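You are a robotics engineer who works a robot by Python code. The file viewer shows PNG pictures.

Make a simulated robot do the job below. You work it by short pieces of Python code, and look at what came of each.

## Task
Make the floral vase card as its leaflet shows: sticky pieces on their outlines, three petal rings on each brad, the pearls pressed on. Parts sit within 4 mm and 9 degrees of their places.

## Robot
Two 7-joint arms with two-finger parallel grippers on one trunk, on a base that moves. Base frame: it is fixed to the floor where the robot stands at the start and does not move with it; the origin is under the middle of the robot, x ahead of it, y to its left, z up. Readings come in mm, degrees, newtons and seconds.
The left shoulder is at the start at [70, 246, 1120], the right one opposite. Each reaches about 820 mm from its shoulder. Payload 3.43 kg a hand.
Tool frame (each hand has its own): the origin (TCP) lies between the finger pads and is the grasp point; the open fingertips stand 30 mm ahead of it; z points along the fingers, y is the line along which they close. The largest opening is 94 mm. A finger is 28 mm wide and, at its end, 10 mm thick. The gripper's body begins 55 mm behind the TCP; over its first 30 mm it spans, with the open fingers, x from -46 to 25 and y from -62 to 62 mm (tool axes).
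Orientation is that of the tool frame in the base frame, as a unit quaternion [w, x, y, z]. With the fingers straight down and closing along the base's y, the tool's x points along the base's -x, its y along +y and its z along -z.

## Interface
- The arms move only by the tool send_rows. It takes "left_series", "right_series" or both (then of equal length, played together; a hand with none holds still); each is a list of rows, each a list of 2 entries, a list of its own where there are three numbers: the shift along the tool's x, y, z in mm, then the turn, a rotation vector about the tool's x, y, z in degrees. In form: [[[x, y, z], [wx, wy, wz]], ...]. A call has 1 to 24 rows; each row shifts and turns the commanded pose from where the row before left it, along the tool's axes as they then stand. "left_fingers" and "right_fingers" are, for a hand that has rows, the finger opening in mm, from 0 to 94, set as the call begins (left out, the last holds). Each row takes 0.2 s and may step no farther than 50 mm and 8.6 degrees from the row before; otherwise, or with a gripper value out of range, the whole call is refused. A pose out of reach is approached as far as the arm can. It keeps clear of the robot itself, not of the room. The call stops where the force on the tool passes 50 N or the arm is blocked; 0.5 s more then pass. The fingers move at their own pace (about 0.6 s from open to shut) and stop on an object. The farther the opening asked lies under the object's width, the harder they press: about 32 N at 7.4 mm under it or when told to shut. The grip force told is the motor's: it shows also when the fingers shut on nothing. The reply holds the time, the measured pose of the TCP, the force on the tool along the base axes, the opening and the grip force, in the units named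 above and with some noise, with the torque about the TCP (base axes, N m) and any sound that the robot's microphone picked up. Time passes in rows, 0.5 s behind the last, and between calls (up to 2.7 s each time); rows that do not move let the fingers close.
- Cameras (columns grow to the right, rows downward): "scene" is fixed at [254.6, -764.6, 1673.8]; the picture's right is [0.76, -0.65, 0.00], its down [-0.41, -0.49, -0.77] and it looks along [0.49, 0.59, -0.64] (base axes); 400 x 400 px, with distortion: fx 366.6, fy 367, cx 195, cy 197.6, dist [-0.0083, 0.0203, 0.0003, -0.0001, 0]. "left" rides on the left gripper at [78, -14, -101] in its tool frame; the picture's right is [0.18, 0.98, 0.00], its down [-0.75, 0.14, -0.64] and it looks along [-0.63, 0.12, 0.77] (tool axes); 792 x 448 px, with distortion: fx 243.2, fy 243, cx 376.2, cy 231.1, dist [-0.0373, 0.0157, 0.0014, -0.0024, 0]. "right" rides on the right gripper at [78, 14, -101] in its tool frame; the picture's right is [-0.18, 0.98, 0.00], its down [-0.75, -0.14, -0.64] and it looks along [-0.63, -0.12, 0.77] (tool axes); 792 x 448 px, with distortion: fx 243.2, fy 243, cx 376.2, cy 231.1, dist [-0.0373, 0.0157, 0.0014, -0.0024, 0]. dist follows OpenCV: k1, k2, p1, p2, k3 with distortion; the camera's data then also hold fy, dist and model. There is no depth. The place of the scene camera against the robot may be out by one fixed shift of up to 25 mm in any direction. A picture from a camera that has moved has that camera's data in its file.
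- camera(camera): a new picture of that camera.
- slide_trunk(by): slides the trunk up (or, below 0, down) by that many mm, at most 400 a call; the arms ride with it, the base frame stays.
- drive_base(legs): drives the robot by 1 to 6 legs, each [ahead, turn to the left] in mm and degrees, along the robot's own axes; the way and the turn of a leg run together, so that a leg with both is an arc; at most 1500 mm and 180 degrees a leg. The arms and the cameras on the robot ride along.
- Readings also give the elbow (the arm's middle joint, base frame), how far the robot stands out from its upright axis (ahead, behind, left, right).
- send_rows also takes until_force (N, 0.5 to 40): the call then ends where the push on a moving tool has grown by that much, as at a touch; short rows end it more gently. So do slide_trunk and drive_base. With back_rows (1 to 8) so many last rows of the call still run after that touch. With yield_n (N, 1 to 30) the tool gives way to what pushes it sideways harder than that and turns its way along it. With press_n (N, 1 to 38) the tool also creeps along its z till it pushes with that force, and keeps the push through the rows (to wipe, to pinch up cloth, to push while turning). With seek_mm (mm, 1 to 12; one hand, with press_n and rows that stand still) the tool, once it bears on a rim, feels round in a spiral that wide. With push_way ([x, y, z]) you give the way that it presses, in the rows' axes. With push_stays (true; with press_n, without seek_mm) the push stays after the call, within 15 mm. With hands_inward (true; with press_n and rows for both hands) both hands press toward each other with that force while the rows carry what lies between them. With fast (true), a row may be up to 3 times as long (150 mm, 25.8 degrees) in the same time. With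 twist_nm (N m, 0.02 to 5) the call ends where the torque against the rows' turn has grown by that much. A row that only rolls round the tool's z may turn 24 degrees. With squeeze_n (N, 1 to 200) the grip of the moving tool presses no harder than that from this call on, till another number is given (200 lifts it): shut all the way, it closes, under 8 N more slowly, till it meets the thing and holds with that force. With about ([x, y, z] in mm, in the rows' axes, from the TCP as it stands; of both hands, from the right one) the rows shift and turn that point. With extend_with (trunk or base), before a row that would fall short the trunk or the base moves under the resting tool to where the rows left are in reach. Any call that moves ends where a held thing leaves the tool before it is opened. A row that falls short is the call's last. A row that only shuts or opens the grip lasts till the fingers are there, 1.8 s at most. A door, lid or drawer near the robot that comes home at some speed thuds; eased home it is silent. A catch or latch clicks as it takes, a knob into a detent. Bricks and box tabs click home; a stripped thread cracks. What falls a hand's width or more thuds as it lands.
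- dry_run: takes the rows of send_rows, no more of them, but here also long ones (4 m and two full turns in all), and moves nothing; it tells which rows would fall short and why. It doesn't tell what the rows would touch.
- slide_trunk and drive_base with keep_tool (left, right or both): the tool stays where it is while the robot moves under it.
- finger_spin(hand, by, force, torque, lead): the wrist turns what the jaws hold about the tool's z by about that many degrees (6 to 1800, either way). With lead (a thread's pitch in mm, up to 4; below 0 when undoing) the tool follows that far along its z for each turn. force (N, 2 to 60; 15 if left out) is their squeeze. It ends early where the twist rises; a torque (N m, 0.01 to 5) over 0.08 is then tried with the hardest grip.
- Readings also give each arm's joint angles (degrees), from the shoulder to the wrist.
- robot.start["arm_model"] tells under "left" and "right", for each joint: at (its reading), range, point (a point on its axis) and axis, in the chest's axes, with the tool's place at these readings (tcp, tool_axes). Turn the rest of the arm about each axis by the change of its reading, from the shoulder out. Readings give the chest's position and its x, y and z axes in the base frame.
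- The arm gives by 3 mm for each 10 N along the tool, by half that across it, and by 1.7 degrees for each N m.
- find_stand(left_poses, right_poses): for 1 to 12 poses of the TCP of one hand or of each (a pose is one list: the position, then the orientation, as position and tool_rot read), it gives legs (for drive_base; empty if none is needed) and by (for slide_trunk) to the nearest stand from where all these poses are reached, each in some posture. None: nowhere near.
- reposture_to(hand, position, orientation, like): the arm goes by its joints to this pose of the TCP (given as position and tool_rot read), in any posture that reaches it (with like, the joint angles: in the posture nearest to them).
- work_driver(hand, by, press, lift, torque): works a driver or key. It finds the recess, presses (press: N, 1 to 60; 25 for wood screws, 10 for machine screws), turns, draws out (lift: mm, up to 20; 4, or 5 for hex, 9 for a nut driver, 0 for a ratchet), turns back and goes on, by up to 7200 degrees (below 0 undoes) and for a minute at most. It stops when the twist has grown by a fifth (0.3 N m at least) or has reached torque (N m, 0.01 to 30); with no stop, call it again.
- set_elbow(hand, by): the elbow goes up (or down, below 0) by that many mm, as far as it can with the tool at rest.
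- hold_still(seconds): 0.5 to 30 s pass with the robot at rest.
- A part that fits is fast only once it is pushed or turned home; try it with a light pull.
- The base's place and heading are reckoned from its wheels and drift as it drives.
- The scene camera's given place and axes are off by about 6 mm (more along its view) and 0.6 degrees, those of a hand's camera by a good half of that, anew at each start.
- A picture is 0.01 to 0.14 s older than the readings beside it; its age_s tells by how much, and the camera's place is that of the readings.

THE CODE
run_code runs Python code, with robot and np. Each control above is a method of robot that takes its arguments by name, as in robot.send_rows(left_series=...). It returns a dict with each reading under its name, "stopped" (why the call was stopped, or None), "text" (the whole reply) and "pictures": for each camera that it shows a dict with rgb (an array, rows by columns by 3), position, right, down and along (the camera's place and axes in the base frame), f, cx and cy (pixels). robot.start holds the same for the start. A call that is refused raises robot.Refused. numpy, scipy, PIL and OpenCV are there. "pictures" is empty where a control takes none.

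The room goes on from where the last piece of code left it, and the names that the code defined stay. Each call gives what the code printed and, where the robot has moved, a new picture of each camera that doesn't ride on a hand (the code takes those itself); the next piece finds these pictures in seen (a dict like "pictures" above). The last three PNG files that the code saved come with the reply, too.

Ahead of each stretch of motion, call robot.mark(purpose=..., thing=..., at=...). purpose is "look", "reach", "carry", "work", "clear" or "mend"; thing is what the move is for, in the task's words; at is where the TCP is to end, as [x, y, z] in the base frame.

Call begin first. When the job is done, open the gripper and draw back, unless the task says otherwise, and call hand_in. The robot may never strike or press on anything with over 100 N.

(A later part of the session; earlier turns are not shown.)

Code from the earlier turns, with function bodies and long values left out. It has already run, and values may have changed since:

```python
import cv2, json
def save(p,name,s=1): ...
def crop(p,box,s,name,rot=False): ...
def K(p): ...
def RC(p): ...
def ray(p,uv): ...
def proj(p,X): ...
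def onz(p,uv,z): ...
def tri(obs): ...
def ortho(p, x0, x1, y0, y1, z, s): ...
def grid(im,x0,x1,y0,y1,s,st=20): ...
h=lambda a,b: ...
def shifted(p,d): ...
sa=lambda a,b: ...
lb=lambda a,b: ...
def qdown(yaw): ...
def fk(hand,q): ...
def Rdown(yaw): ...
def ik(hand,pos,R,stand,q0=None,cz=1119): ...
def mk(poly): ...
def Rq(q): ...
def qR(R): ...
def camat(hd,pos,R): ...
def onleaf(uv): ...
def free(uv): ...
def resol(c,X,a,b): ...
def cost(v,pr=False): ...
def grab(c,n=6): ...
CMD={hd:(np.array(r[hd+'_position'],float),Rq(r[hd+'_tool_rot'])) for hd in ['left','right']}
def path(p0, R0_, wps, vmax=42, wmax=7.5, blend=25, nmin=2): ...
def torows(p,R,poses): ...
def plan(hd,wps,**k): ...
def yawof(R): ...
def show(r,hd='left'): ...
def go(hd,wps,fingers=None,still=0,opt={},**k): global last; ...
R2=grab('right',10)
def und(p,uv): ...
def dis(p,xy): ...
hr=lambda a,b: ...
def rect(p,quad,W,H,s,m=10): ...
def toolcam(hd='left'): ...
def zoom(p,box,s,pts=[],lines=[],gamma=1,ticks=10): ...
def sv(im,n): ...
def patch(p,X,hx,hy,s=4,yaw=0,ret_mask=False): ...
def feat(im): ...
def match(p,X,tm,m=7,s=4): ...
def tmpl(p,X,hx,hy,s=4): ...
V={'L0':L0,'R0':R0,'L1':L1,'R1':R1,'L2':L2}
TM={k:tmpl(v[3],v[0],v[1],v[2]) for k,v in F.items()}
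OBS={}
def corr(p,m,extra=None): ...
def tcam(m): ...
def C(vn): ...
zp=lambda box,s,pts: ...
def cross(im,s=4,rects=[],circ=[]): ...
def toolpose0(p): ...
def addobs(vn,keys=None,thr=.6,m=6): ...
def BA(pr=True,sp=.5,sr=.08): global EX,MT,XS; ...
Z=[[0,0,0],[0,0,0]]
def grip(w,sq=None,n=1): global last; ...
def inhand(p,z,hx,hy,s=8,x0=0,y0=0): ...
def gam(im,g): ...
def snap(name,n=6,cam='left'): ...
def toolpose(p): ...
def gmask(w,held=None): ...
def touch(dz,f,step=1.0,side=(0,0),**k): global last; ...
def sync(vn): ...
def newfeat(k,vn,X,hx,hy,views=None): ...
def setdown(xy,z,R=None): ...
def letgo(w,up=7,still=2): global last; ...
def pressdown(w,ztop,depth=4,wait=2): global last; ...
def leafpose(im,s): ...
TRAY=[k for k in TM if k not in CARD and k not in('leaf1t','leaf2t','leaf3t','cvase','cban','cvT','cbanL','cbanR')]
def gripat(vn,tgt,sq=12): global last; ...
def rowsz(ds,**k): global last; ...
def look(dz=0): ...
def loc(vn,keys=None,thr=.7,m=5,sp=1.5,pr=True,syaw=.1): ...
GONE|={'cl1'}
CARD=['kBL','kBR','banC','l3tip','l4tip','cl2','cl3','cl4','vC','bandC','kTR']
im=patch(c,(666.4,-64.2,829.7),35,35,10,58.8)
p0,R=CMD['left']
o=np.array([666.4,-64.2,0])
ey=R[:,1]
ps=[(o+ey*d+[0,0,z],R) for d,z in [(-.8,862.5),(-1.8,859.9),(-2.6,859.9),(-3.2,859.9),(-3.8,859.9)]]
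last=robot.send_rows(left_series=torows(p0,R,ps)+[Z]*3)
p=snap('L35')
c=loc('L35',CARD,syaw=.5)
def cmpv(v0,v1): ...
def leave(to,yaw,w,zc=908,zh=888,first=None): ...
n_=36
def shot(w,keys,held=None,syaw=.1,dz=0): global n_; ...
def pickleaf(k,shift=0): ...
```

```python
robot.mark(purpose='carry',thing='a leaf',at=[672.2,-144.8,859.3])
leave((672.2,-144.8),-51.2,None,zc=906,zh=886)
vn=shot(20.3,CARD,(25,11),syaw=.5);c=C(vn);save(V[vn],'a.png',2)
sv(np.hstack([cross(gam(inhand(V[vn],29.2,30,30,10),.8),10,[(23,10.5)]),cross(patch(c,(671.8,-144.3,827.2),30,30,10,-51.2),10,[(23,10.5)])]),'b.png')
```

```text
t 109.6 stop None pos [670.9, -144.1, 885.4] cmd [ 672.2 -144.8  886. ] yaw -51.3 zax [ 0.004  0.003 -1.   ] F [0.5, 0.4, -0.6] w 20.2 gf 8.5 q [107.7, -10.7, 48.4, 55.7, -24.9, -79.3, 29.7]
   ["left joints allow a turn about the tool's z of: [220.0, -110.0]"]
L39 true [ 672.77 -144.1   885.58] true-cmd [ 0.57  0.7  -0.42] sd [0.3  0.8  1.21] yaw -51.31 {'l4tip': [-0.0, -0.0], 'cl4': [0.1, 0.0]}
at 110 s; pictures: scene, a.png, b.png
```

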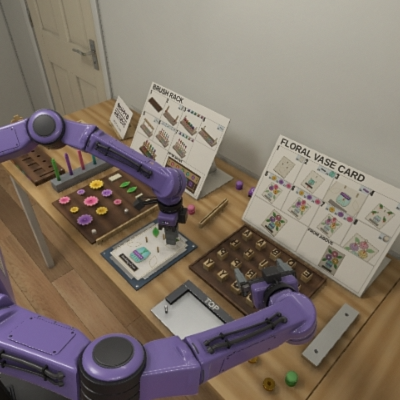

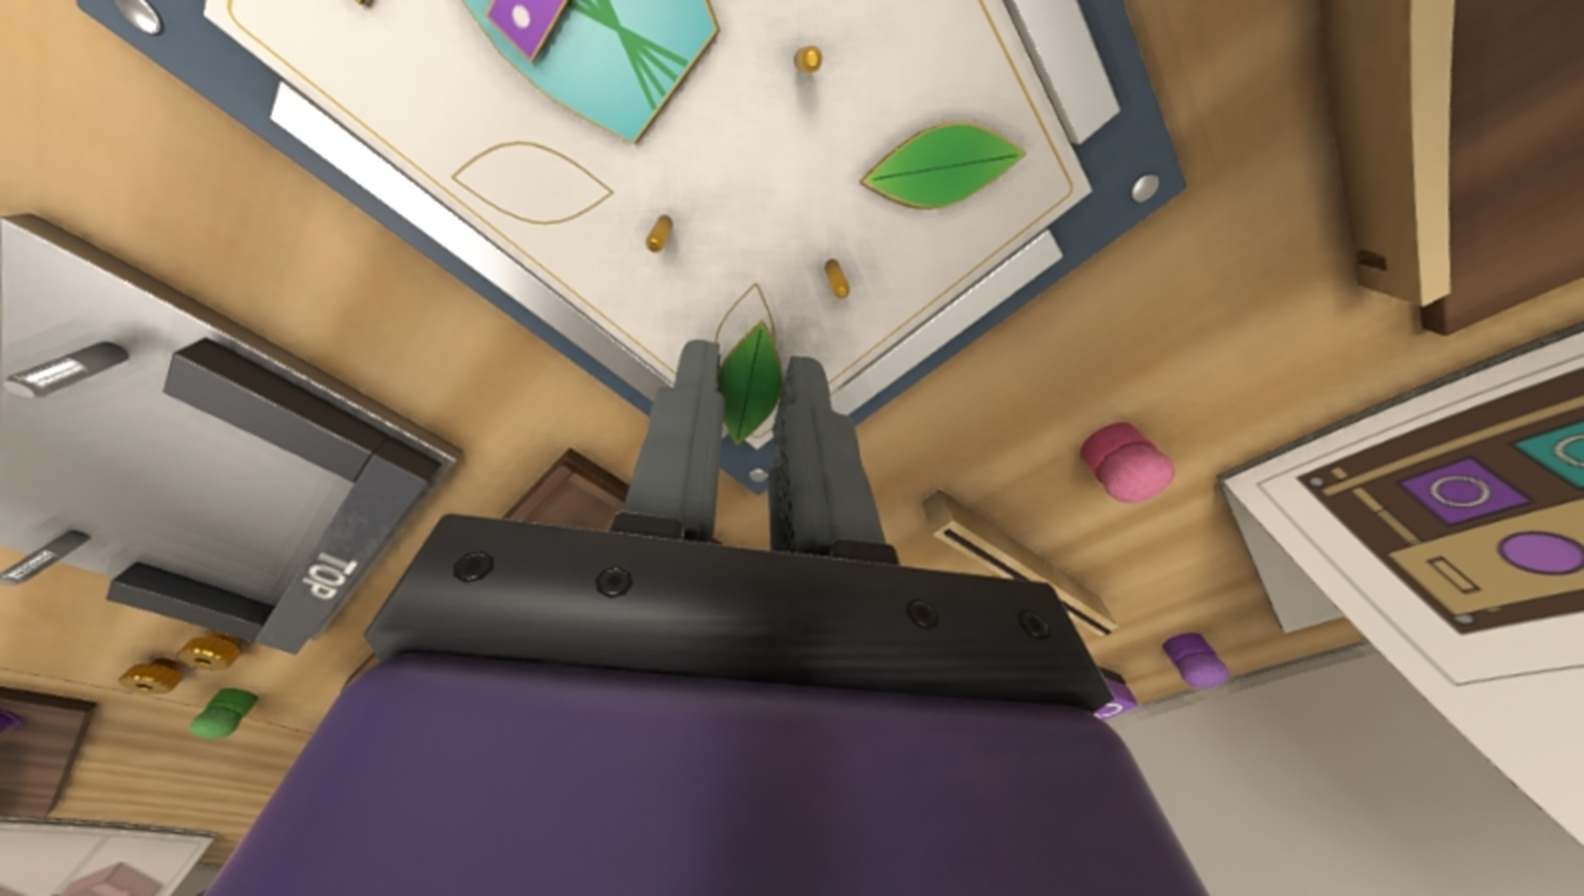

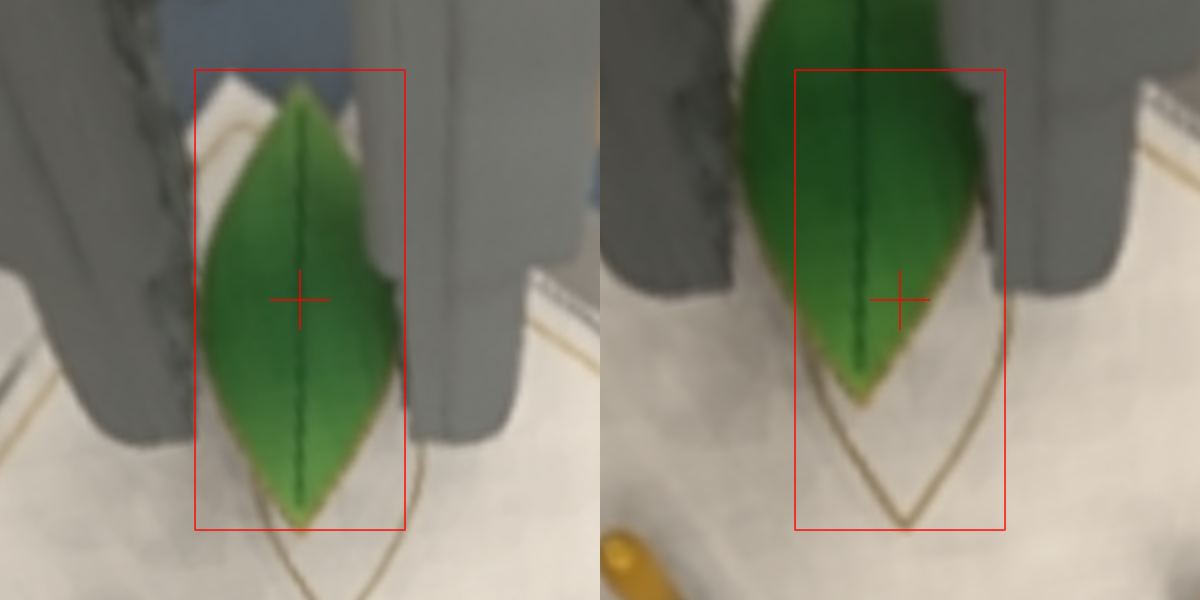

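```python
newfeat('leafTL',vn,(666,-64,829.7),14,21,[vn,'L34','L31'])
newfeat('kTL',vn,(695,-38,827.2),5.5,5.5,[vn,'L31','L1'])
newfeat('vC2',vn,(596,-109,830.3),7,12,[vn,'L31','L26','L27','L34'])
CARD+=['leafTL','kTL','vC2']
def placeleaf(vn,xy,w=27,pshift=0):
    sync(vn);setdown(xy,859.6)
    v2=shot(20.3,CARD,(25,11),syaw=.5);c=sync(v2);d=np.r_[xy,859.2]-c['t']
    print('miss',d.round(2));assert np.linalg.norm(d[:2])<2.5
    if np.linalg.norm(d)>.6: go('left',[(np.r_[xy,859.2],None)],nmin=1)
    letgo(w)
    robot.mark(purpose='work',thing='a leaf',at=[float(xy[0]),float(xy[1]),861.4])
    global last
    p,R=CMD['left'];d=p[2]-861.4;depth=6
    rows=[[[-pshift/2,0,0],[0,0,0]]]*2+[[[0,0,d-1],[0,0,0]],[[0,0,1+depth/2],[0,0,0]],[[0,0,depth/2],[0,0,0]],Z,Z]
    last=robot.send_rows(left_series=rows,left_fingers=3,squeeze_n=200);CMD['left']=(p+R[:,2]*(d+depth)-R[:,0]*pshift,R);show(last)
    return shot(3,CARD,syaw=.5,dz=6)
vn=placeleaf(vn,(672.1,-145.4))
sv(cross(patch(C(vn),(671.7,-144.9,829.7),35,35,10,-51.2),10,[(23,10.5)]),'a.png')
```

```text
leafTL ['L39']
kTL ['L1', 'L39']
vC2 ['L39']
t 110.9 stop None pos [672.3, -145.8, 859.8] cmd [ 672.1 -145.4  859.6] yaw -51.3 zax [ 0.005  0.002 -1.   ] F [-0.2, -0.6, 0.4] w 20.2 gf 8.1 q [104.8, -11.9, 46.8, 53.9, -26.0, -76.9, 28.5]
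   ["left joints allow a turn about the tool's z of: [220.0, -110.0]"]
L40 true [ 673.09 -145.26  860.28] true-cmd [0.99 0.14 0.68] sd [0.12 0.12 0.19] yaw -51.29 {'l4tip': [-0.1, -0.0], 'cl4': [0.1, 0.0], 'leafTL': [-0.0, 0.1], 'kTL': [0.0, -0.1]}
miss [-0.99 -0.14 -1.08]
t 112.2 stop None pos [671.3, -145.7, 858.7] cmd [ 672.1 -145.4  859.2] yaw -51.3 zax [ 0.006  0.004 -1.   ] F [2.6, -0.8, 2.4] w 20.2 gf 8.1 q [104.9, -11.9, 46.7, 54.4, -26.2, -76.5, 28.7]
   ["left joints allow a turn about the tool's z of: [220.0, -110.0]"]
t 113.9 stop None pos [671.0, -145.4, 865.5] cmd [ 672.1 -145.4  866.2] yaw -51.3 zax [ 0.006  0.004 -1.   ] F [-0.9, -0.6, -0.4] w 27.1 gf 0.0 q [105.8, -11.7, 46.8, 55.0, -25.7, -76.8, 28.9]
   ["left joints allow a turn about the tool's z of: [220.0, -110.0]"]
t 115.7 stop None pos [671.0, -146.2, 860.7] cmd [ 672.1 -145.4  855.4] yaw -51.2 zax [ 0.011 -0.001 -1.   ] F [0.7, -0.6, 12.7] w 2.5 gf 0.1 q [105.2, -12.1, 46.4, 54.3, -25.9, -76.3, 28.6]
   ["left joints allow a turn about the tool's z of: [220.0, -110.0]"]
L41 true [ 672.29 -145.86  861.79] true-cmd [ 0.19 -0.46  0.39] sd [0.12 0.13 0.2 ] yaw -51.19 {'l4tip': [-0.0, -0.0], 'cl4': [0.0, -0.0], 'leafTL': [-0.0, 0.1], 'kTL': [0.0, -0.1]}
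at 116 s; pictures: scene, a.png
```

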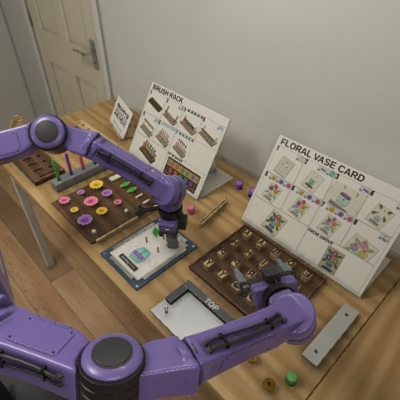

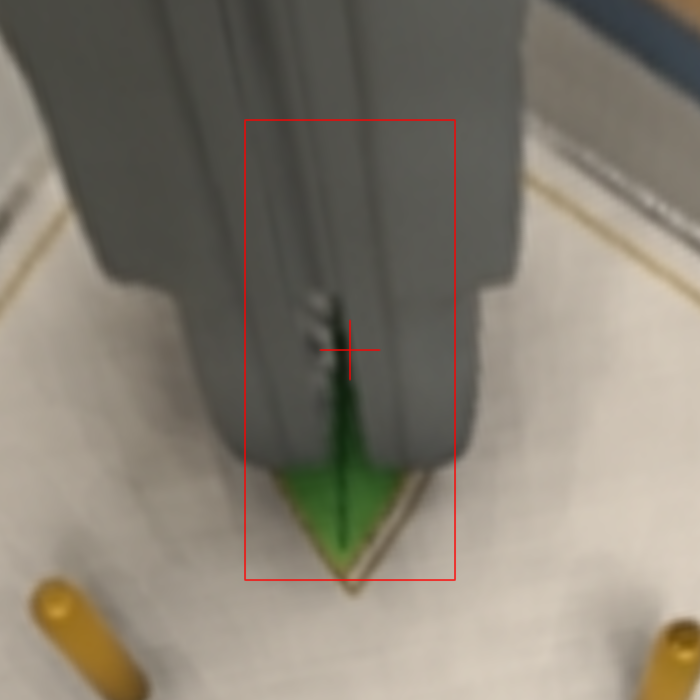

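```python
GONE|={'cl2'}
pickleaf('leaf2',9)
```

```text
t 118.6 stop None pos [707.3, 160.0, 887.4] cmd [709.1 158.7 888. ] yaw 3.8 zax [ 0.004  0.002 -1.   ] F [0.0, 0.3, -0.8] w 30.4 gf 0.1 q [128.9, 23.7, 23.0, 89.5, -26.6, -60.9, 55.0]
   ["left joints allow a turn about the tool's z of: [250.0, -160.0]"]
L42 true [707.36 158.18 887.92] true-cmd [-1.76 -0.53 -0.08] sd [0.14 0.17 0.28] yaw 3.87 {'leaf2': [0.4, -0.1], 'yelL': [-0.0, -0.2], 'purM': [-0.2, -0.1], 'pinkS': [0.0, -0.2], 'vstand': [-0.0, 0.5], 'yelLt': [-0.1, 0.3]}
leaf [-0.06835734 -0.13504206] -0.06410728655323555 664.53
t 119.7 stop None pos [708.5, 158.8, 865.5] cmd [709.1 158.6 866.2] yaw 3.8 zax [ 0.002  0.002 -1.   ] F [0.6, -0.9, 0.4] w 30.4 gf 0.1 q [125.4, 23.7, 23.7, 88.1, -28.9, -59.1, 55.1]
   ["left joints allow a turn about the tool's z of: [250.0, -160.0]"]
L43 true [709.77 158.1  865.77] true-cmd [ 0.71 -0.47 -0.43] sd [0.15 0.22 0.3 ] yaw 3.90 {'leaf2': [0.3, -0.1], 'yelL': [0.0, -0.2], 'purM': [-0.2, -0.3], 'vstand': [-0.0, 0.5], 'yelLt': [-0.1, 0.3]}
t 120.9 stop None pos [708.4, 159.5, 865.3] cmd [709.1 158.6 866.2] yaw 3.8 zax [ 0.004  0.002 -1.   ] F [-0.5, 0.9, 1.5] w 20.5 gf 9.5 q [125.7, 23.8, 23.6, 88.4, -29.0, -59.0, 55.1]
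   ["left joints allow a turn about the tool's z of: [250.0, -160.0]"]
at 121 s; pictures: scene, a.png
```

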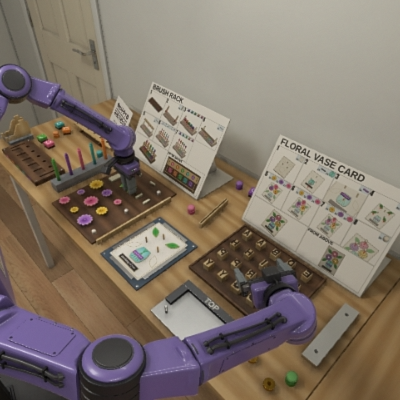

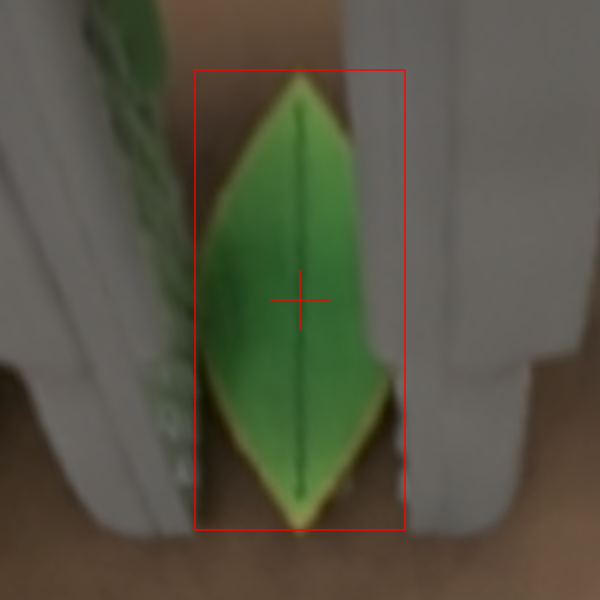

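```python
robot.mark(purpose='carry',thing='a leaf',at=[585.5,-162.7,860])
leave((585.5,-162.7),43.8,None,zc=906,zh=886)
vn=shot(20.3,CARD,(34,11),syaw=.5);c=C(vn);save(V[vn],'a.png',2)
sv(np.hstack([cross(gam(inhand(V[vn],29.2,30,30,10,x0=-9),.8),10,[(23,10.5)]),cross(patch(c,(592,-156.5,827.2),30,30,10,43.8),10,[(23,10.5)])]),'b.png')
sv(np.hstack([cross(patch(C(v),(592,-156.5,827.2),30,20,10,43.8),10,[(23,10.5)]) for v in ['L31','L39']]+[cross(patch(C(v),(586,-63,827.2),30,20,10,-36.2),10,[(23,10.5)]) for v in ['L31','L34']]),'c.png')
```

```text
t 123.8 stop None pos [584.5, -161.2, 886.8] cmd [ 585.5 -162.7  886. ] yaw 43.8 zax [ 0.008  0.001 -1.   ] F [-0.2, -0.4, -0.3] w 20.5 gf 8.9 q [125.1, -18.1, 40.0, 76.4, -12.3, -62.8, 124.7]
   ["left joints allow a turn about the tool's z of: [340.0, -10.0]"]
L44 true [ 585.24 -162.57  886.68] true-cmd [-0.26  0.13  0.68] sd [0.19 0.22 0.34] yaw 43.98 {'kBL': [-0.3, 0.0], 'kBR': [0.0, -0.2], 'banC': [0.1, 0.1], 'kTR': [0.1, 0.2]}
at 124 s; pictures: scene, a.png, b.png, c.png
```

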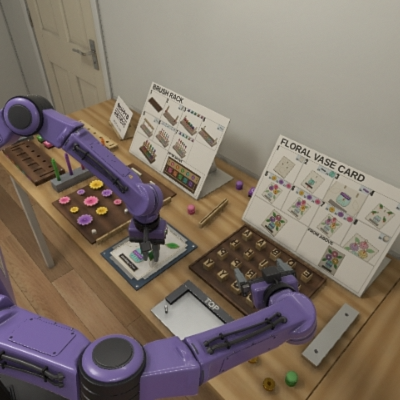

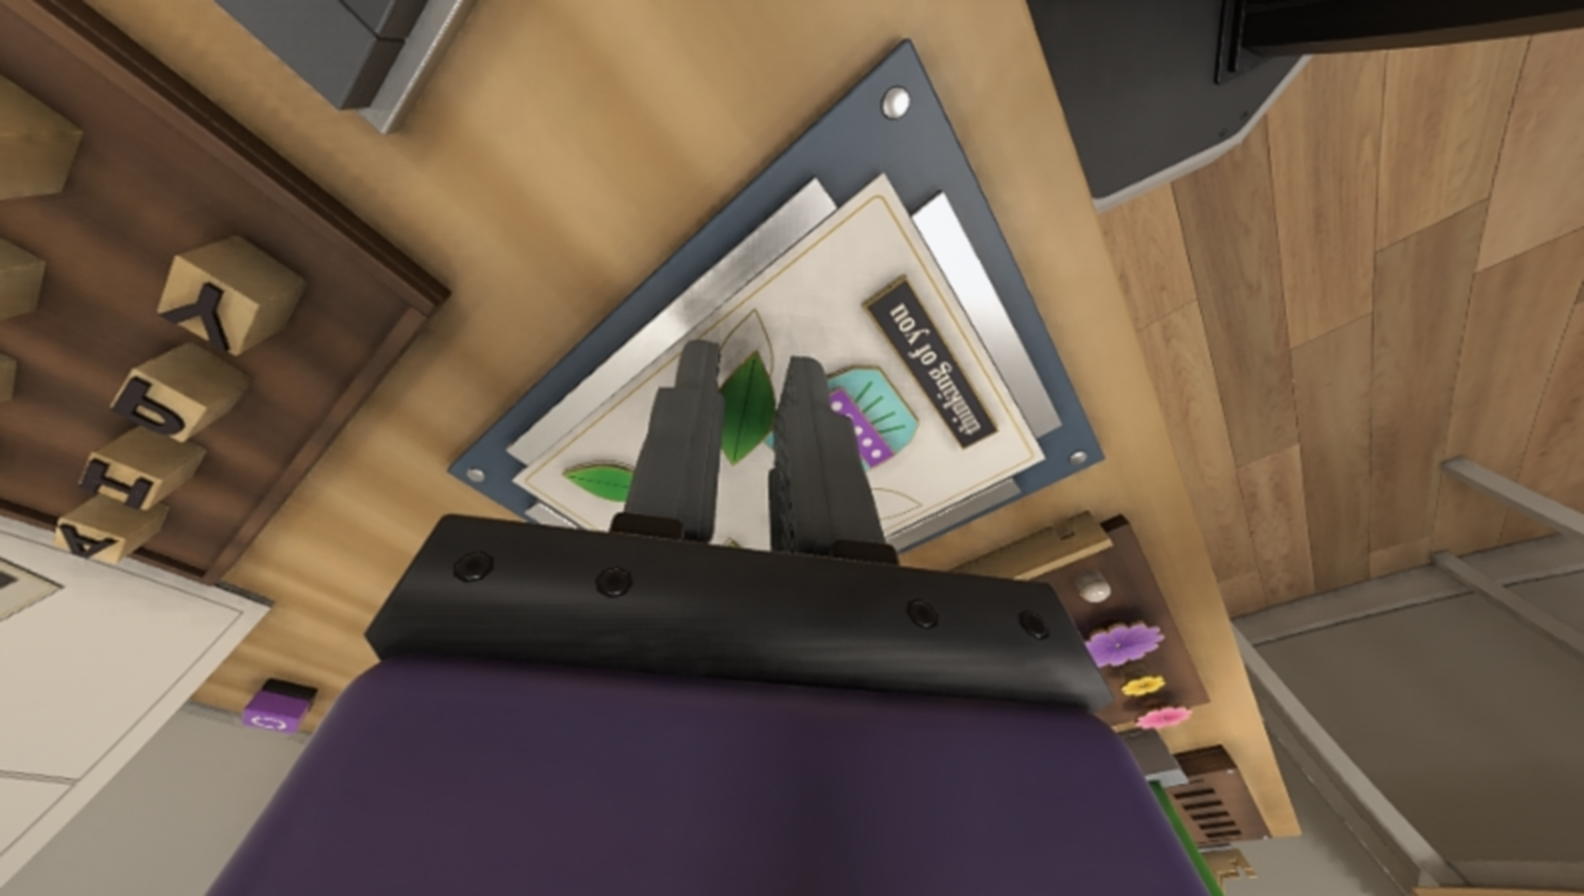

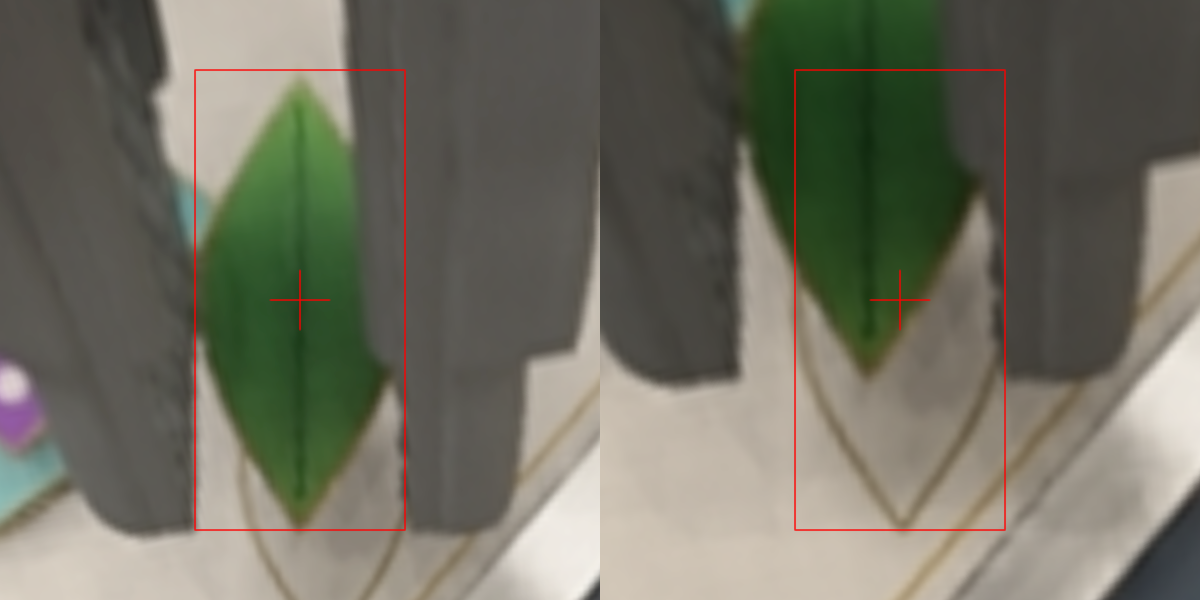

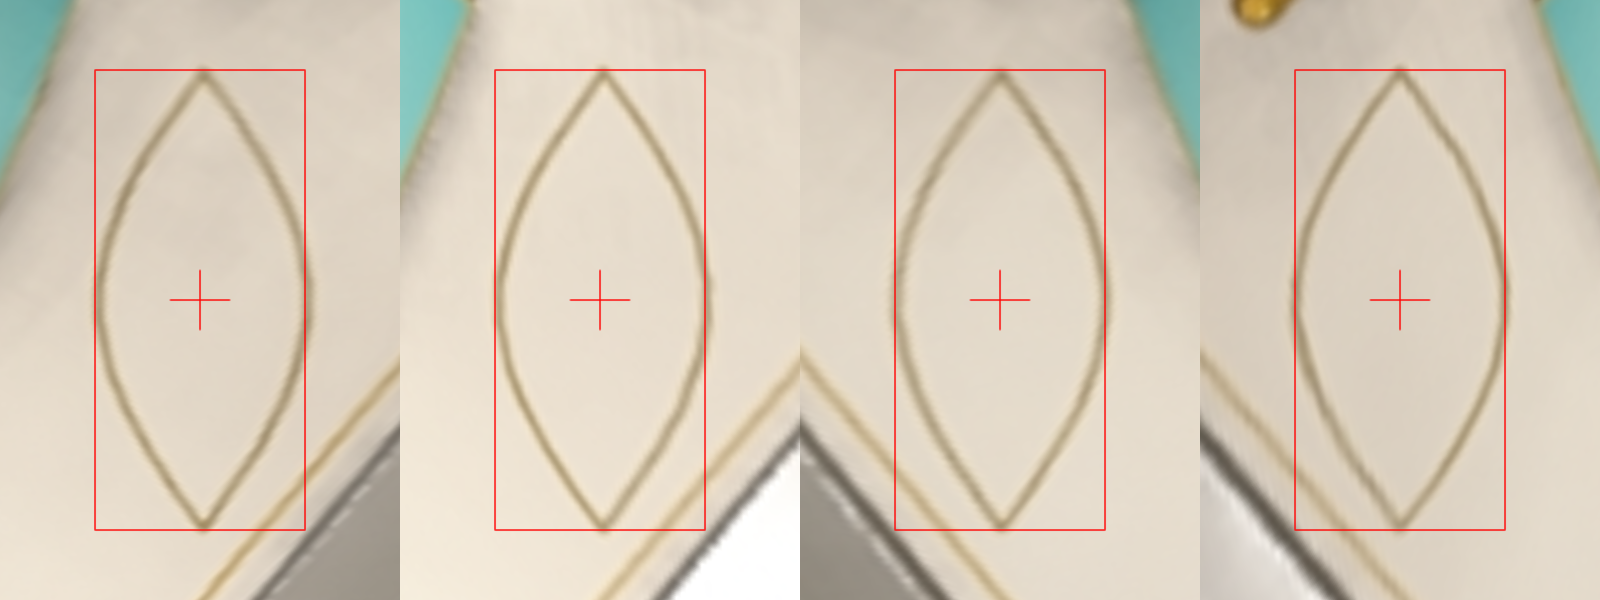

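```python
def placeleaf(vn,xy,w=24.5,pshift=7,z=859.9):
    global last
    sync(vn);setdown(xy,z)
    v2=shot(20.3,CARD,(34,11),syaw=.5);c=sync(v2);d=np.r_[xy,z]-c['t']
    print('miss',d.round(2));assert np.linalg.norm(d[:2])<2.5
    if np.linalg.norm(d[:2])>1.4 or d[2]<-.9: go('left',[(np.r_[xy,z],None)],nmin=1)
    letgo(w)
    robot.mark(purpose='work',thing='a leaf',at=[float(xy[0]),float(xy[1]),861.4])
    p,R=CMD['left'];d=p[2]-861.4;depth=6
    rows=[[[-pshift/2,0,0],[0,0,0]]]*2+[[[0,0,d-1],[0,0,0]],[[0,0,1+depth/2],[0,0,0]],[[0,0,depth/2],[0,0,0]],Z,Z]
    last=robot.send_rows(left_series=rows,left_fingers=3,squeeze_n=200);CMD['left']=(p+R[:,2]*(d+depth)-R[:,0]*pshift,R);show(last)
    return shot(3,CARD,syaw=.5,dz=6)
GONE|={'cl4','l4tip'}
vn=placeleaf(vn,(585.8,-163.0))
sv(cross(patch(C(vn),(592.2,-156.7,829.7),35,35,10,43.8),10,[(23,10.5)]),'a.png')
```

```text
t 125.0 stop None pos [585.1, -161.5, 861.5] cmd [ 585.8 -163.   859.9] yaw 43.7 zax [ 0.006  0.    -1.   ] F [0.3, 0.5, 1.6] w 20.5 gf 9.8 q [118.3, -15.5, 43.1, 75.2, -22.4, -63.1, 129.5]
   ["left joints allow a turn about the tool's z of: [330.0, -30.0]"]
L45 true [ 586.09 -162.73  860.7 ] true-cmd [0.29 0.27 0.8 ] sd [0.16 0.31 0.49] yaw 43.80 {'kBL': [-0.1, -0.1], 'kBR': [-0.1, -0.1], 'banC': [0.2, 0.2]}
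miss [-0.29 -0.27 -0.8 ]
t 126.1 stop None pos [585.0, -162.4, 867.7] cmd [ 586.1 -162.7  867.7] yaw 43.7 zax [ 0.006  0.    -1.   ] F [0.0, 1.0, 0.0] w 24.1 gf 0.2 q [118.9, -15.3, 43.4, 75.2, -21.7, -63.7, 129.5]
   ["left joints allow a turn about the tool's z of: [330.0, -30.0]"]
t 127.6 stop None pos [590.1, -155.2, 862.4] cmd [ 591.1 -157.9  855.4] yaw 43.8 zax [ 0.011  0.    -1.   ] F [-0.1, 2.4, 16.0] w 2.5 gf 0.1 q [118.3, -15.0, 42.4, 74.9, -22.0, -62.9, 128.5]
   ["left joints allow a turn about the tool's z of: [330.0, -40.0]"]
L46 true [ 591.8  -157.62  862.07] true-cmd [0.66 0.27 0.67] sd [0.15 0.25 0.39] yaw 43.89 {'kBL': [-0.2, -0.4], 'kBR': [0.1, -0.0], 'banC': [0.4, 0.0], 'l3tip': [0.1, -0.1], 'bandC': [-0.7, 0.4]}
at 128 s; pictures: scene, a.png
```

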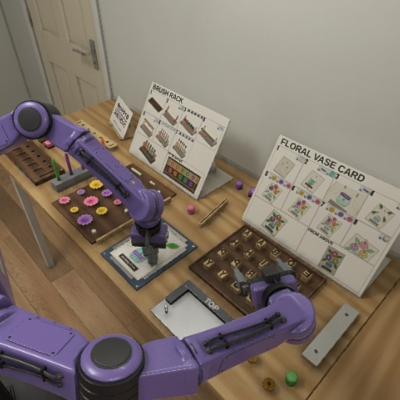

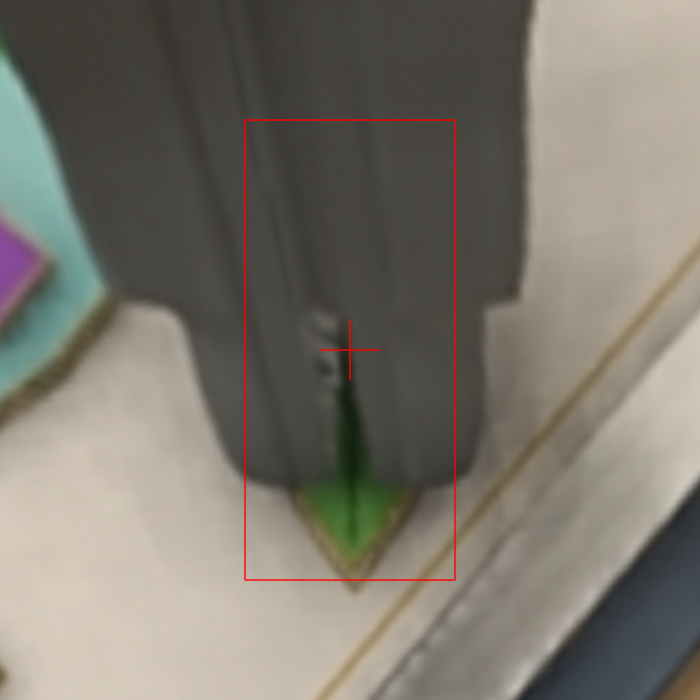

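```python
pickleaf('leaf1',9)
u=np.array([np.cos(np.radians(-36.2)),np.sin(np.radians(-36.2))]);xy=np.array([586,-63.1])-9*u;print(xy)
assert 19<last['left_gripper_width']<22
robot.mark(purpose='carry',thing='a leaf',at=[float(xy[0]),float(xy[1]),860])
leave(xy,-36.2,None,zc=906,zh=886)
vn=shot(20.3,CARD,(34,11),syaw=.5);c=C(vn);save(V[vn],'c.png',2)
sv(np.hstack([cross(gam(inhand(V[vn],29.2,30,30,10,x0=-9),.8),10,[(23,10.5)]),cross(patch(c,(586,-63.1,827.2),30,30,10,-36.2),10,[(23,10.5)])]),'b.png')
```

```text
t 130.5 stop None pos [706.5, 200.3, 887.1] cmd [706.3 200.6 888. ] yaw 4.0 zax [ 0.002 -0.008 -1.   ] F [-0.2, 0.3, 0.0] w 30.5 gf 0.1 q [123.3, 40.9, 36.1, 91.0, -42.2, -72.5, 63.0]
   ["left joints allow a turn about the tool's z of: [250.0, -170.0]"]
L47 true [705.74 200.3  886.9 ] true-cmd [-0.59 -0.27 -1.1 ] sd [0.16 0.21 0.37] yaw 3.97 {'leaf1': [0.2, 0.0], 'yelL': [-0.1, -0.0], 'purM': [0.0, -0.5], 'yelLt': [-0.1, 0.5]}
leaf [-0.1185343  -0.09307495] 0.04482375877213681 661.8
t 131.7 stop None pos [705.6, 200.8, 865.5] cmd [706.2 200.5 866.2] yaw 3.9 zax [ 0.002 -0.004 -1.   ] F [-0.1, 0.4, 0.4] w 30.5 gf 0.0 q [120.9, 40.0, 35.5, 90.3, -43.8, -69.4, 62.3]
   ["left joints allow a turn about the tool's z of: [250.0, -170.0]"]
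L48 true [706.19 200.42 866.09] true-cmd [-0.02 -0.04 -0.11] sd [0.16 0.23 0.34] yaw 4.03 {'leaf1': [0.1, 0.1], 'yelL': [-0.0, -0.4], 'yelLt': [-0.1, 0.3]}
t 132.7 stop None pos [706.1, 200.5, 865.2] cmd [706.2 200.4 866.1] yaw 3.9 zax [ 0.002 -0.004 -1.   ] F [0.5, -0.8, 0.0] w 20.3 gf 9.6 q [120.8, 40.0, 35.5, 90.2, -43.7, -69.4, 62.2]
   ["left joints allow a turn about the tool's z of: [250.0, -170.0]"]
[578.73735719 -57.78454899]
t 135.2 stop None pos [578.0, -56.1, 885.3] cmd [578.7 -57.8 886. ] yaw -36.0 zax [ 0.003  0.001 -1.   ] F [0.9, 0.7, -0.9] w 20.2 gf 9.1 q [117.6, 11.8, 53.4, 98.6, -44.6, -69.3, 61.3]
   ["left joints allow a turn about the tool's z of: [260.0, -150.0]"]
L49 true [579.73 -57.48 885.99] true-cmd [ 0.99  0.3  -0.01] sd [0.18 0.27 0.5 ] yaw -36.12 {'kBL': [0.1, -0.0], 'kBR': [0.1, -0.1], 'banC': [-0.2, 0.1]}
at 135 s; pictures: scene, a.png, c.png, b.png
```

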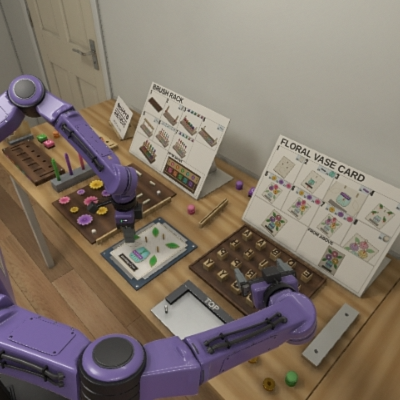

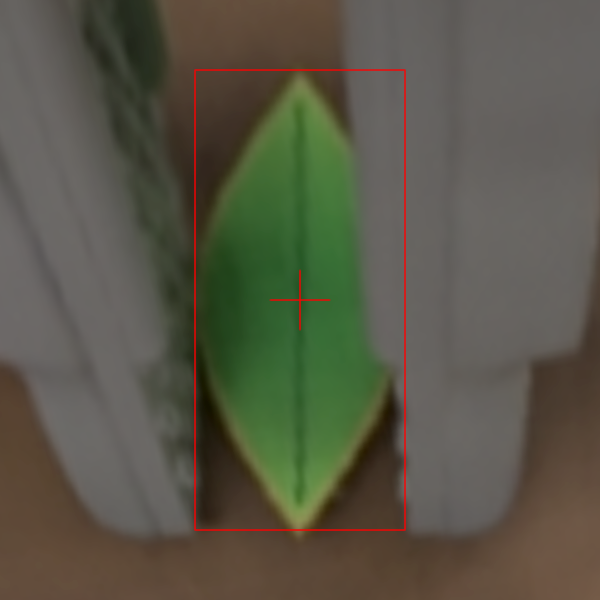

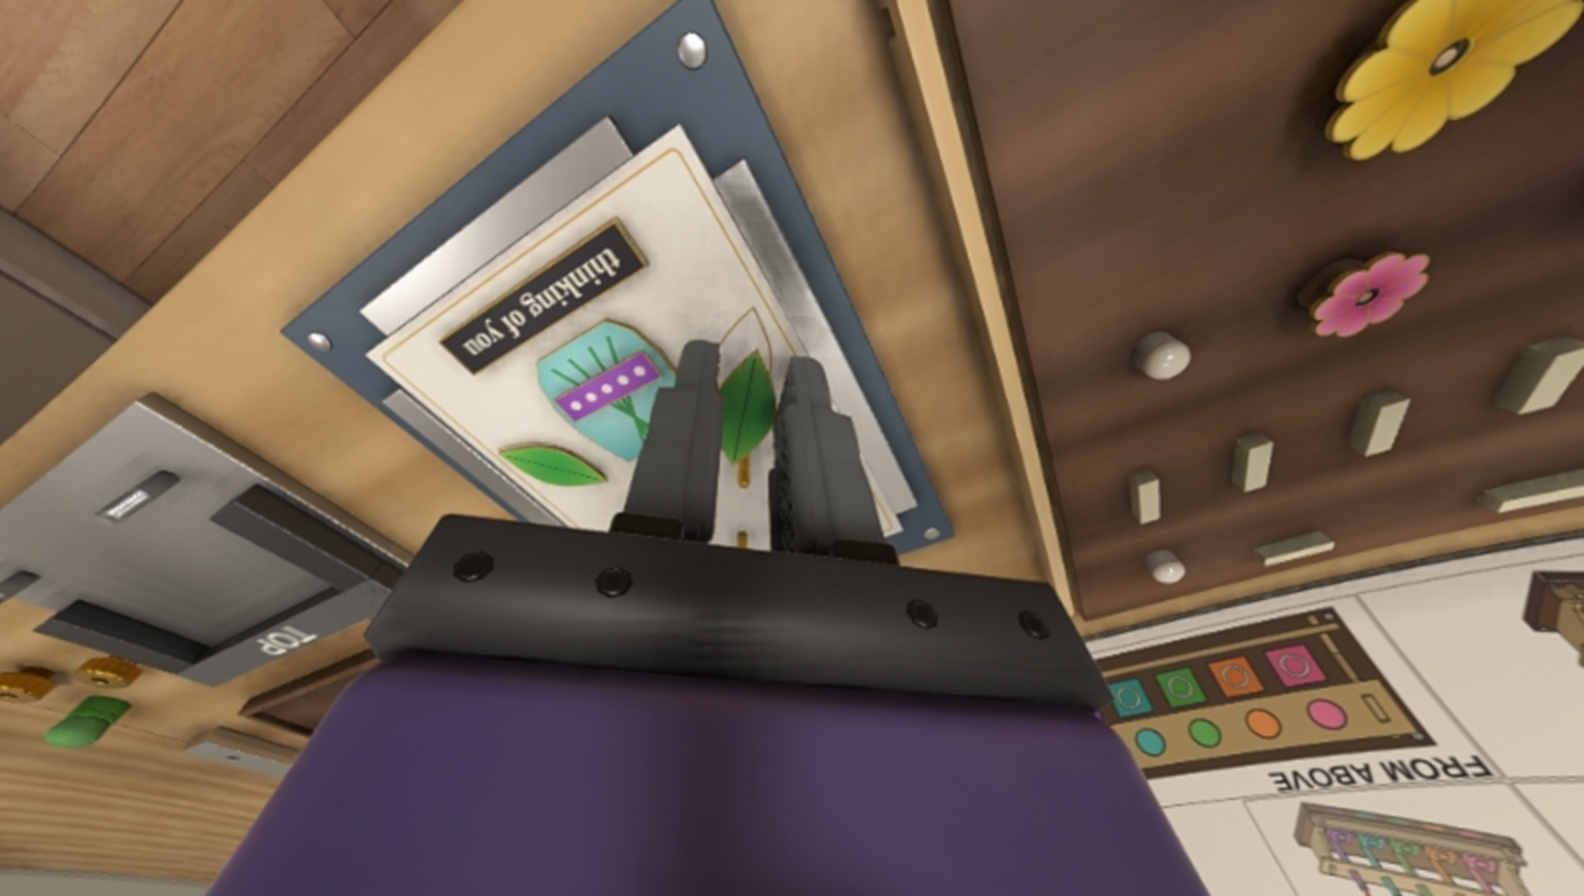

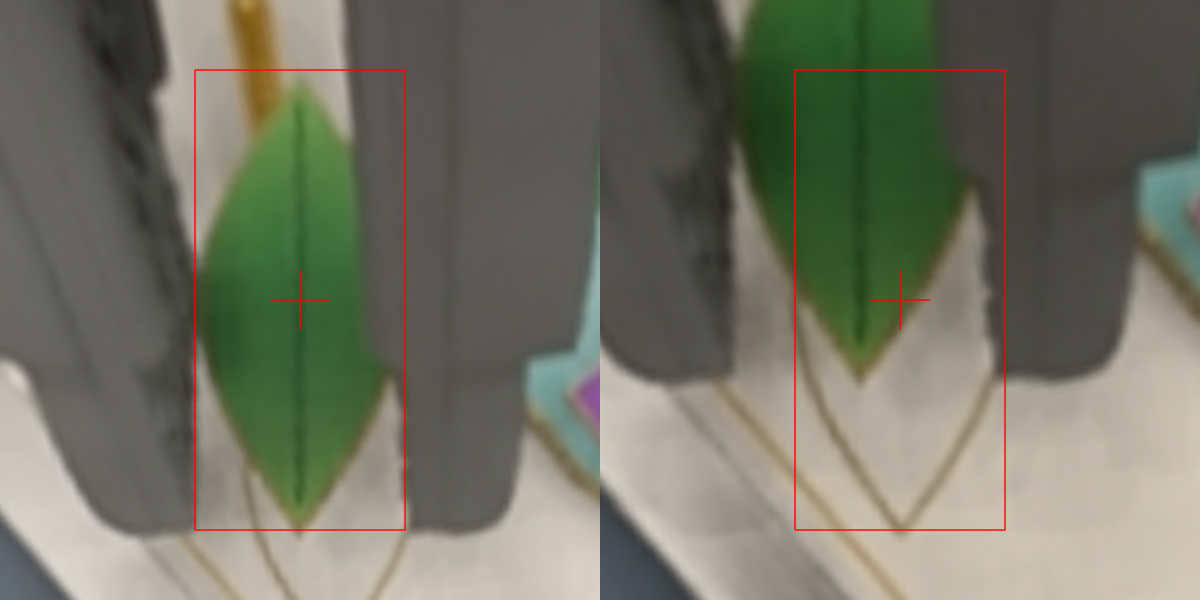

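```python
GONE|={'cl3','l3tip'}
newfeat('leafLR',vn,(592.4,-156.6,829.7),18,17,[vn])
CARD+=['leafLR']
vn=placeleaf(vn,(578.9,-57.9))
sv(cross(patch(C(vn),(586,-63.1,829.7),35,35,10,-36.2),10,[(23,10.5)]),'a.png')
# ring shapes on the tray, and the leaflet's flowers
ims=[cross(patch(C('L47'),XS['yelL'],30,30,8,0),8,circ=[25,3]),cross(patch(C('L42'),XS['purM'],30,30,8,0),8,circ=[19,3]),cross(patch(C('L24'),XS['pinkS'],30,30,8,0),8,circ=[13.5,3])]
im=rect(R2,[hr(1309,619),hr(1477,629),hr(1558,830),hr(1335,773)],140,190,8)
g=lambda x,y:cv2.convertScaleAbs(im[int(y*8/6)-240:int(y*8/6)+240,int(x*8/6)-240:int(x*8/6)+240],alpha=2.0,beta=-70)
sv(np.vstack([np.hstack(ims),np.hstack([g(305,557),g(471,284),g(641,558)])]),'b.png')
```

```text
leafLR []
t 136.5 stop None pos [578.5, -56.6, 859.5] cmd [578.9 -57.9 859.9] yaw -35.9 zax [ 0.002 -0.001 -1.   ] F [0.4, -0.4, 2.4] w 20.2 gf 8.4 q [115.3, 10.4, 51.5, 97.9, -47.5, -65.8, 61.1]
   ["left joints allow a turn about the tool's z of: [250.0, -150.0]"]
L50 true [578.78 -57.8  860.59] true-cmd [-0.12  0.1   0.69] sd [0.15 0.24 0.42] yaw -36.05 {'kBL': [0.1, -0.1], 'kBR': [0.1, -0.1], 'banC': [-0.2, 0.2]}
miss [ 0.12 -0.1  -0.69]
t 137.6 stop None pos [578.1, -57.3, 868.1] cmd [578.8 -57.8 867.6] yaw -35.9 zax [ 0.002 -0.001 -1.   ] F [0.1, -0.2, -0.3] w 24.2 gf 0.1 q [116.0, 11.1, 52.5, 98.3, -46.7, -67.4, 61.5]
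   ["left joints allow a turn about the tool's z of: [260.0, -150.0]"]
t 139.1 stop None pos [584.7, -61.2, 861.2] cmd [584.4 -61.9 855.4] yaw -36.5 zax [ 0.006 -0.002 -1.   ] F [0.1, 2.6, 16.8] w 2.5 gf 0.1 q [114.7, 9.8, 52.2, 95.8, -46.7, -67.1, 60.0]
   ["left joints allow a turn about the tool's z of: [250.0, -150.0]"]
L51 true [584.92 -61.82 862.26] true-cmd [0.49 0.11 0.86] sd [0.14 0.25 0.44] yaw -36.44 {'kBL': [-0.2, 0.0], 'kBR': [0.1, -0.6], 'banC': [-0.4, -0.1], 'bandC': [1.0, 1.5]}
at 139 s; pictures: scene, a.png, b.png
```

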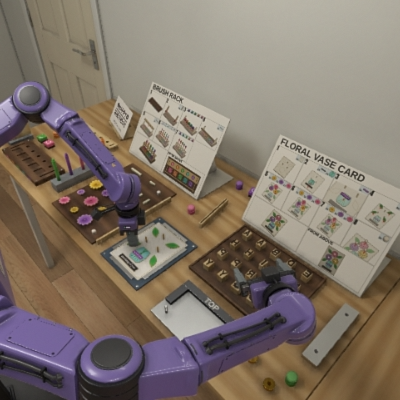

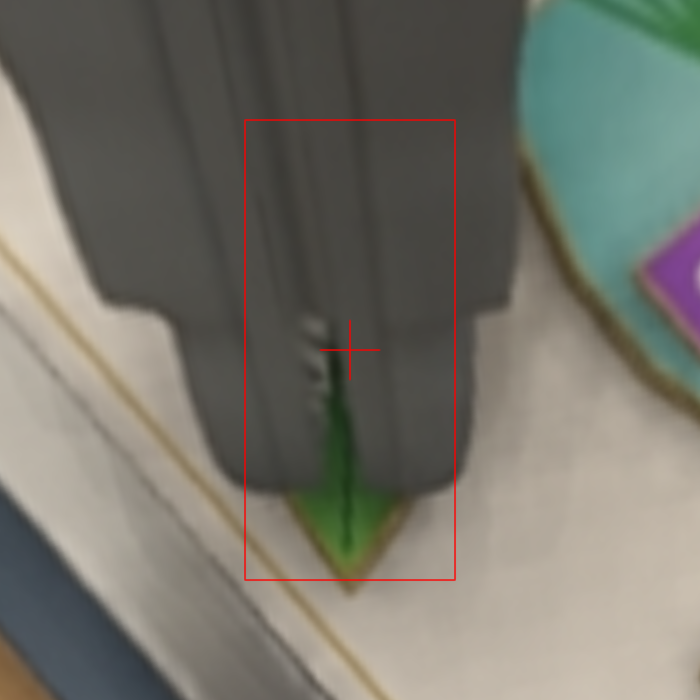

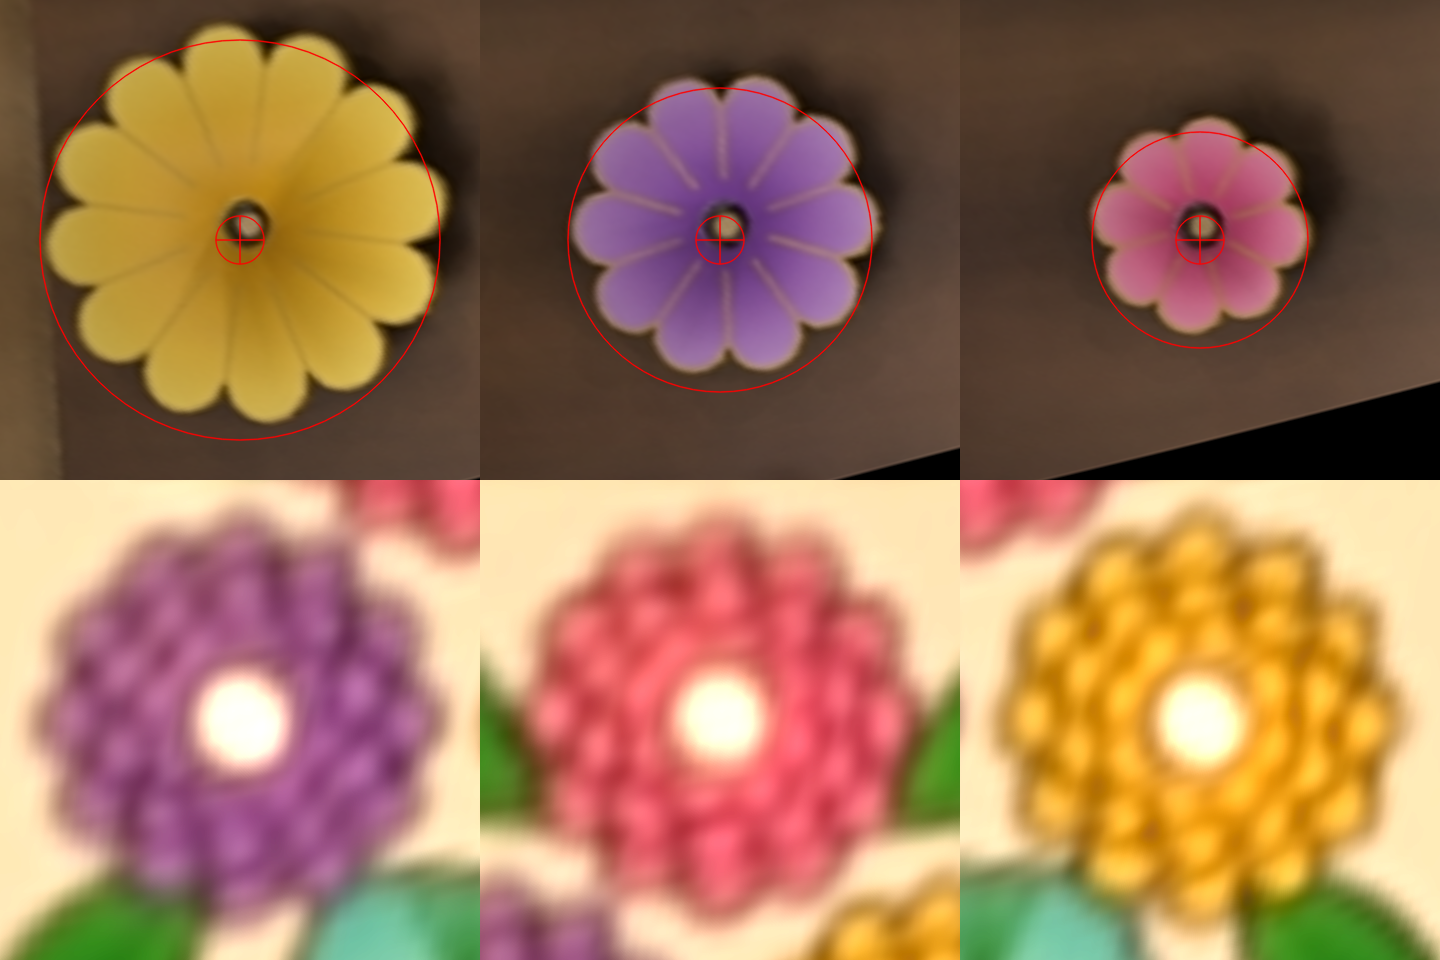

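```python
CV=[v for v in ['L5','L16','L17','L18','L21','L22','L23','L26','L27','L31','L34','L39','L40','L41','L44','L45','L46','L49','L50','L51'] if v in V]
ALLC=['kBL','kBR','banC','l3tip','l4tip','cl2','cl3','cl4','vC','bandC','kTR','leafTL','kTL','vC2','leafLR']
ORDER={v:int(v[1:]) for v in CV}
valid={'banC':(16,99),'l3tip':(0,48),'cl3':(0,48),'l4tip':(0,43),'cl4':(0,43),'cl2':(0,38),'vC':(23,99),'vC2':(23,99),'bandC':(24,99),'leafTL':(31,99),'leafLR':(47,99)}
XS['bandC'][2]=833.2
def matchm(p,X,tm,m=4,s=4,tol=.97):
    hx,hy=tm.shape[0]/2/s,tm.shape[1]/2/s
    im,ms=patch(p,X,hx+m,hy+m,s,ret_mask=True)
    if ms[m*s:-m*s,m*s:-m*s].mean()<tol: return None
    c=cv2.matchTemplate(feat(im),tm,cv2.TM_CCOEFF_NORMED);i,j=np.unravel_index(c.argmax(),c.shape)
    if min(i,j)==0 or i==c.shape[0]-1 or j==c.shape[1]-1: return None
    di=.5*(c[i-1,j]-c[i+1,j])/(c[i-1,j]-2*c[i,j]+c[i+1,j]);dj=.5*(c[i,j-1]-c[i,j+1])/(c[i,j-1]-2*c[i,j]+c[i,j+1])
    return proj(p,np.array(X)+[m-(i+di)/s,m-(j+dj)/s,0]),c[i,j]
CO={}
for v in CV:
    c=C(v);o=[]
    for k in ALLC:
        a,b=valid.get(k,(0,99))
        if not a<=ORDER[v]<=b: continue
        mm=matchm(c,XS[k],TM[k],tol=.999)
        if mm and mm[1]>.75: CO[v,k]=mm[0];o.append(k)
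    print(v,o)
# brad silhouettes
def bradhull(c,x,y,top,r=2.25,z0=827.2,rt=1.3,ch=1.6):
    a=np.linspace(0,2*np.pi,24,endpoint=False);cs=np.c_[np.cos(a),np.sin(a)]
    P_=np.vstack([np.c_[cs*rr+[x,y],np.full(24,z)] for rr,z in [(r,z0),(r,top-ch),(rt,top)]])
    return cv2.convexHull(proj(c,P_).astype(np.float32))[:,0]
BR_={'Pu':np.array([621.2,-80.1]),'Y':np.array([625.1,-135.8]),'Pk':np.array([668.9,-104.7])}
ims=[]
for v in ['L26','L27','L31','L39','L40','L34']:
    row=[]
    for k,b in BR_.items():
        hl=bradhull(C(v),*b,850);m=hl.mean(0).astype(int);box=(m[0]-18,m[1]-18,m[0]+18,m[1]+18)
        row.append(zoom(V[v],box,7,lines=[np.r_[hl,hl[:1]]],ticks=0))
    ims.append(np.vstack(row))
sv(np.hstack(ims),'a.png')
```

```text
L5 ['kBL', 'kBR']
L16 ['kBL', 'kBR', 'banC', 'l4tip']
L17 ['kBL', 'kBR', 'banC']
L18 ['kBL', 'kBR', 'banC', 'l3tip', 'l4tip']
L21 ['kBL', 'kBR', 'banC', 'l4tip']
L22 ['kBL', 'kBR', 'banC', 'l4tip']
L23 ['kBL', 'kBR', 'banC', 'l3tip', 'l4tip']
L26 ['kBL', 'l3tip', 'cl3', 'vC', 'kTR']
L27 ['kBL', 'l3tip', 'cl3', 'vC', 'kTR']
L31 ['l3tip', 'l4tip', 'cl3', 'cl4', 'vC', 'bandC']
L34 ['kBL', 'l3tip', 'cl3', 'vC', 'kTR']
L39 ['l4tip', 'cl4', 'leafTL', 'kTL']
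L40 ['l4tip', 'cl4', 'leafTL', 'kTL']
L41 ['l4tip', 'cl4', 'leafTL', 'kTL']
L44 ['kBL', 'kBR', 'banC', 'kTR']
L45 ['kBL', 'kBR', 'banC']
L46 ['kBL', 'kBR', 'banC', 'l3tip']
L49 ['kBL', 'kBR', 'banC']
L50 ['kBL', 'kBR', 'banC']
L51 ['kBL', 'kBR', 'banC', 'bandC']
at 139 s; pictures: a.png
```

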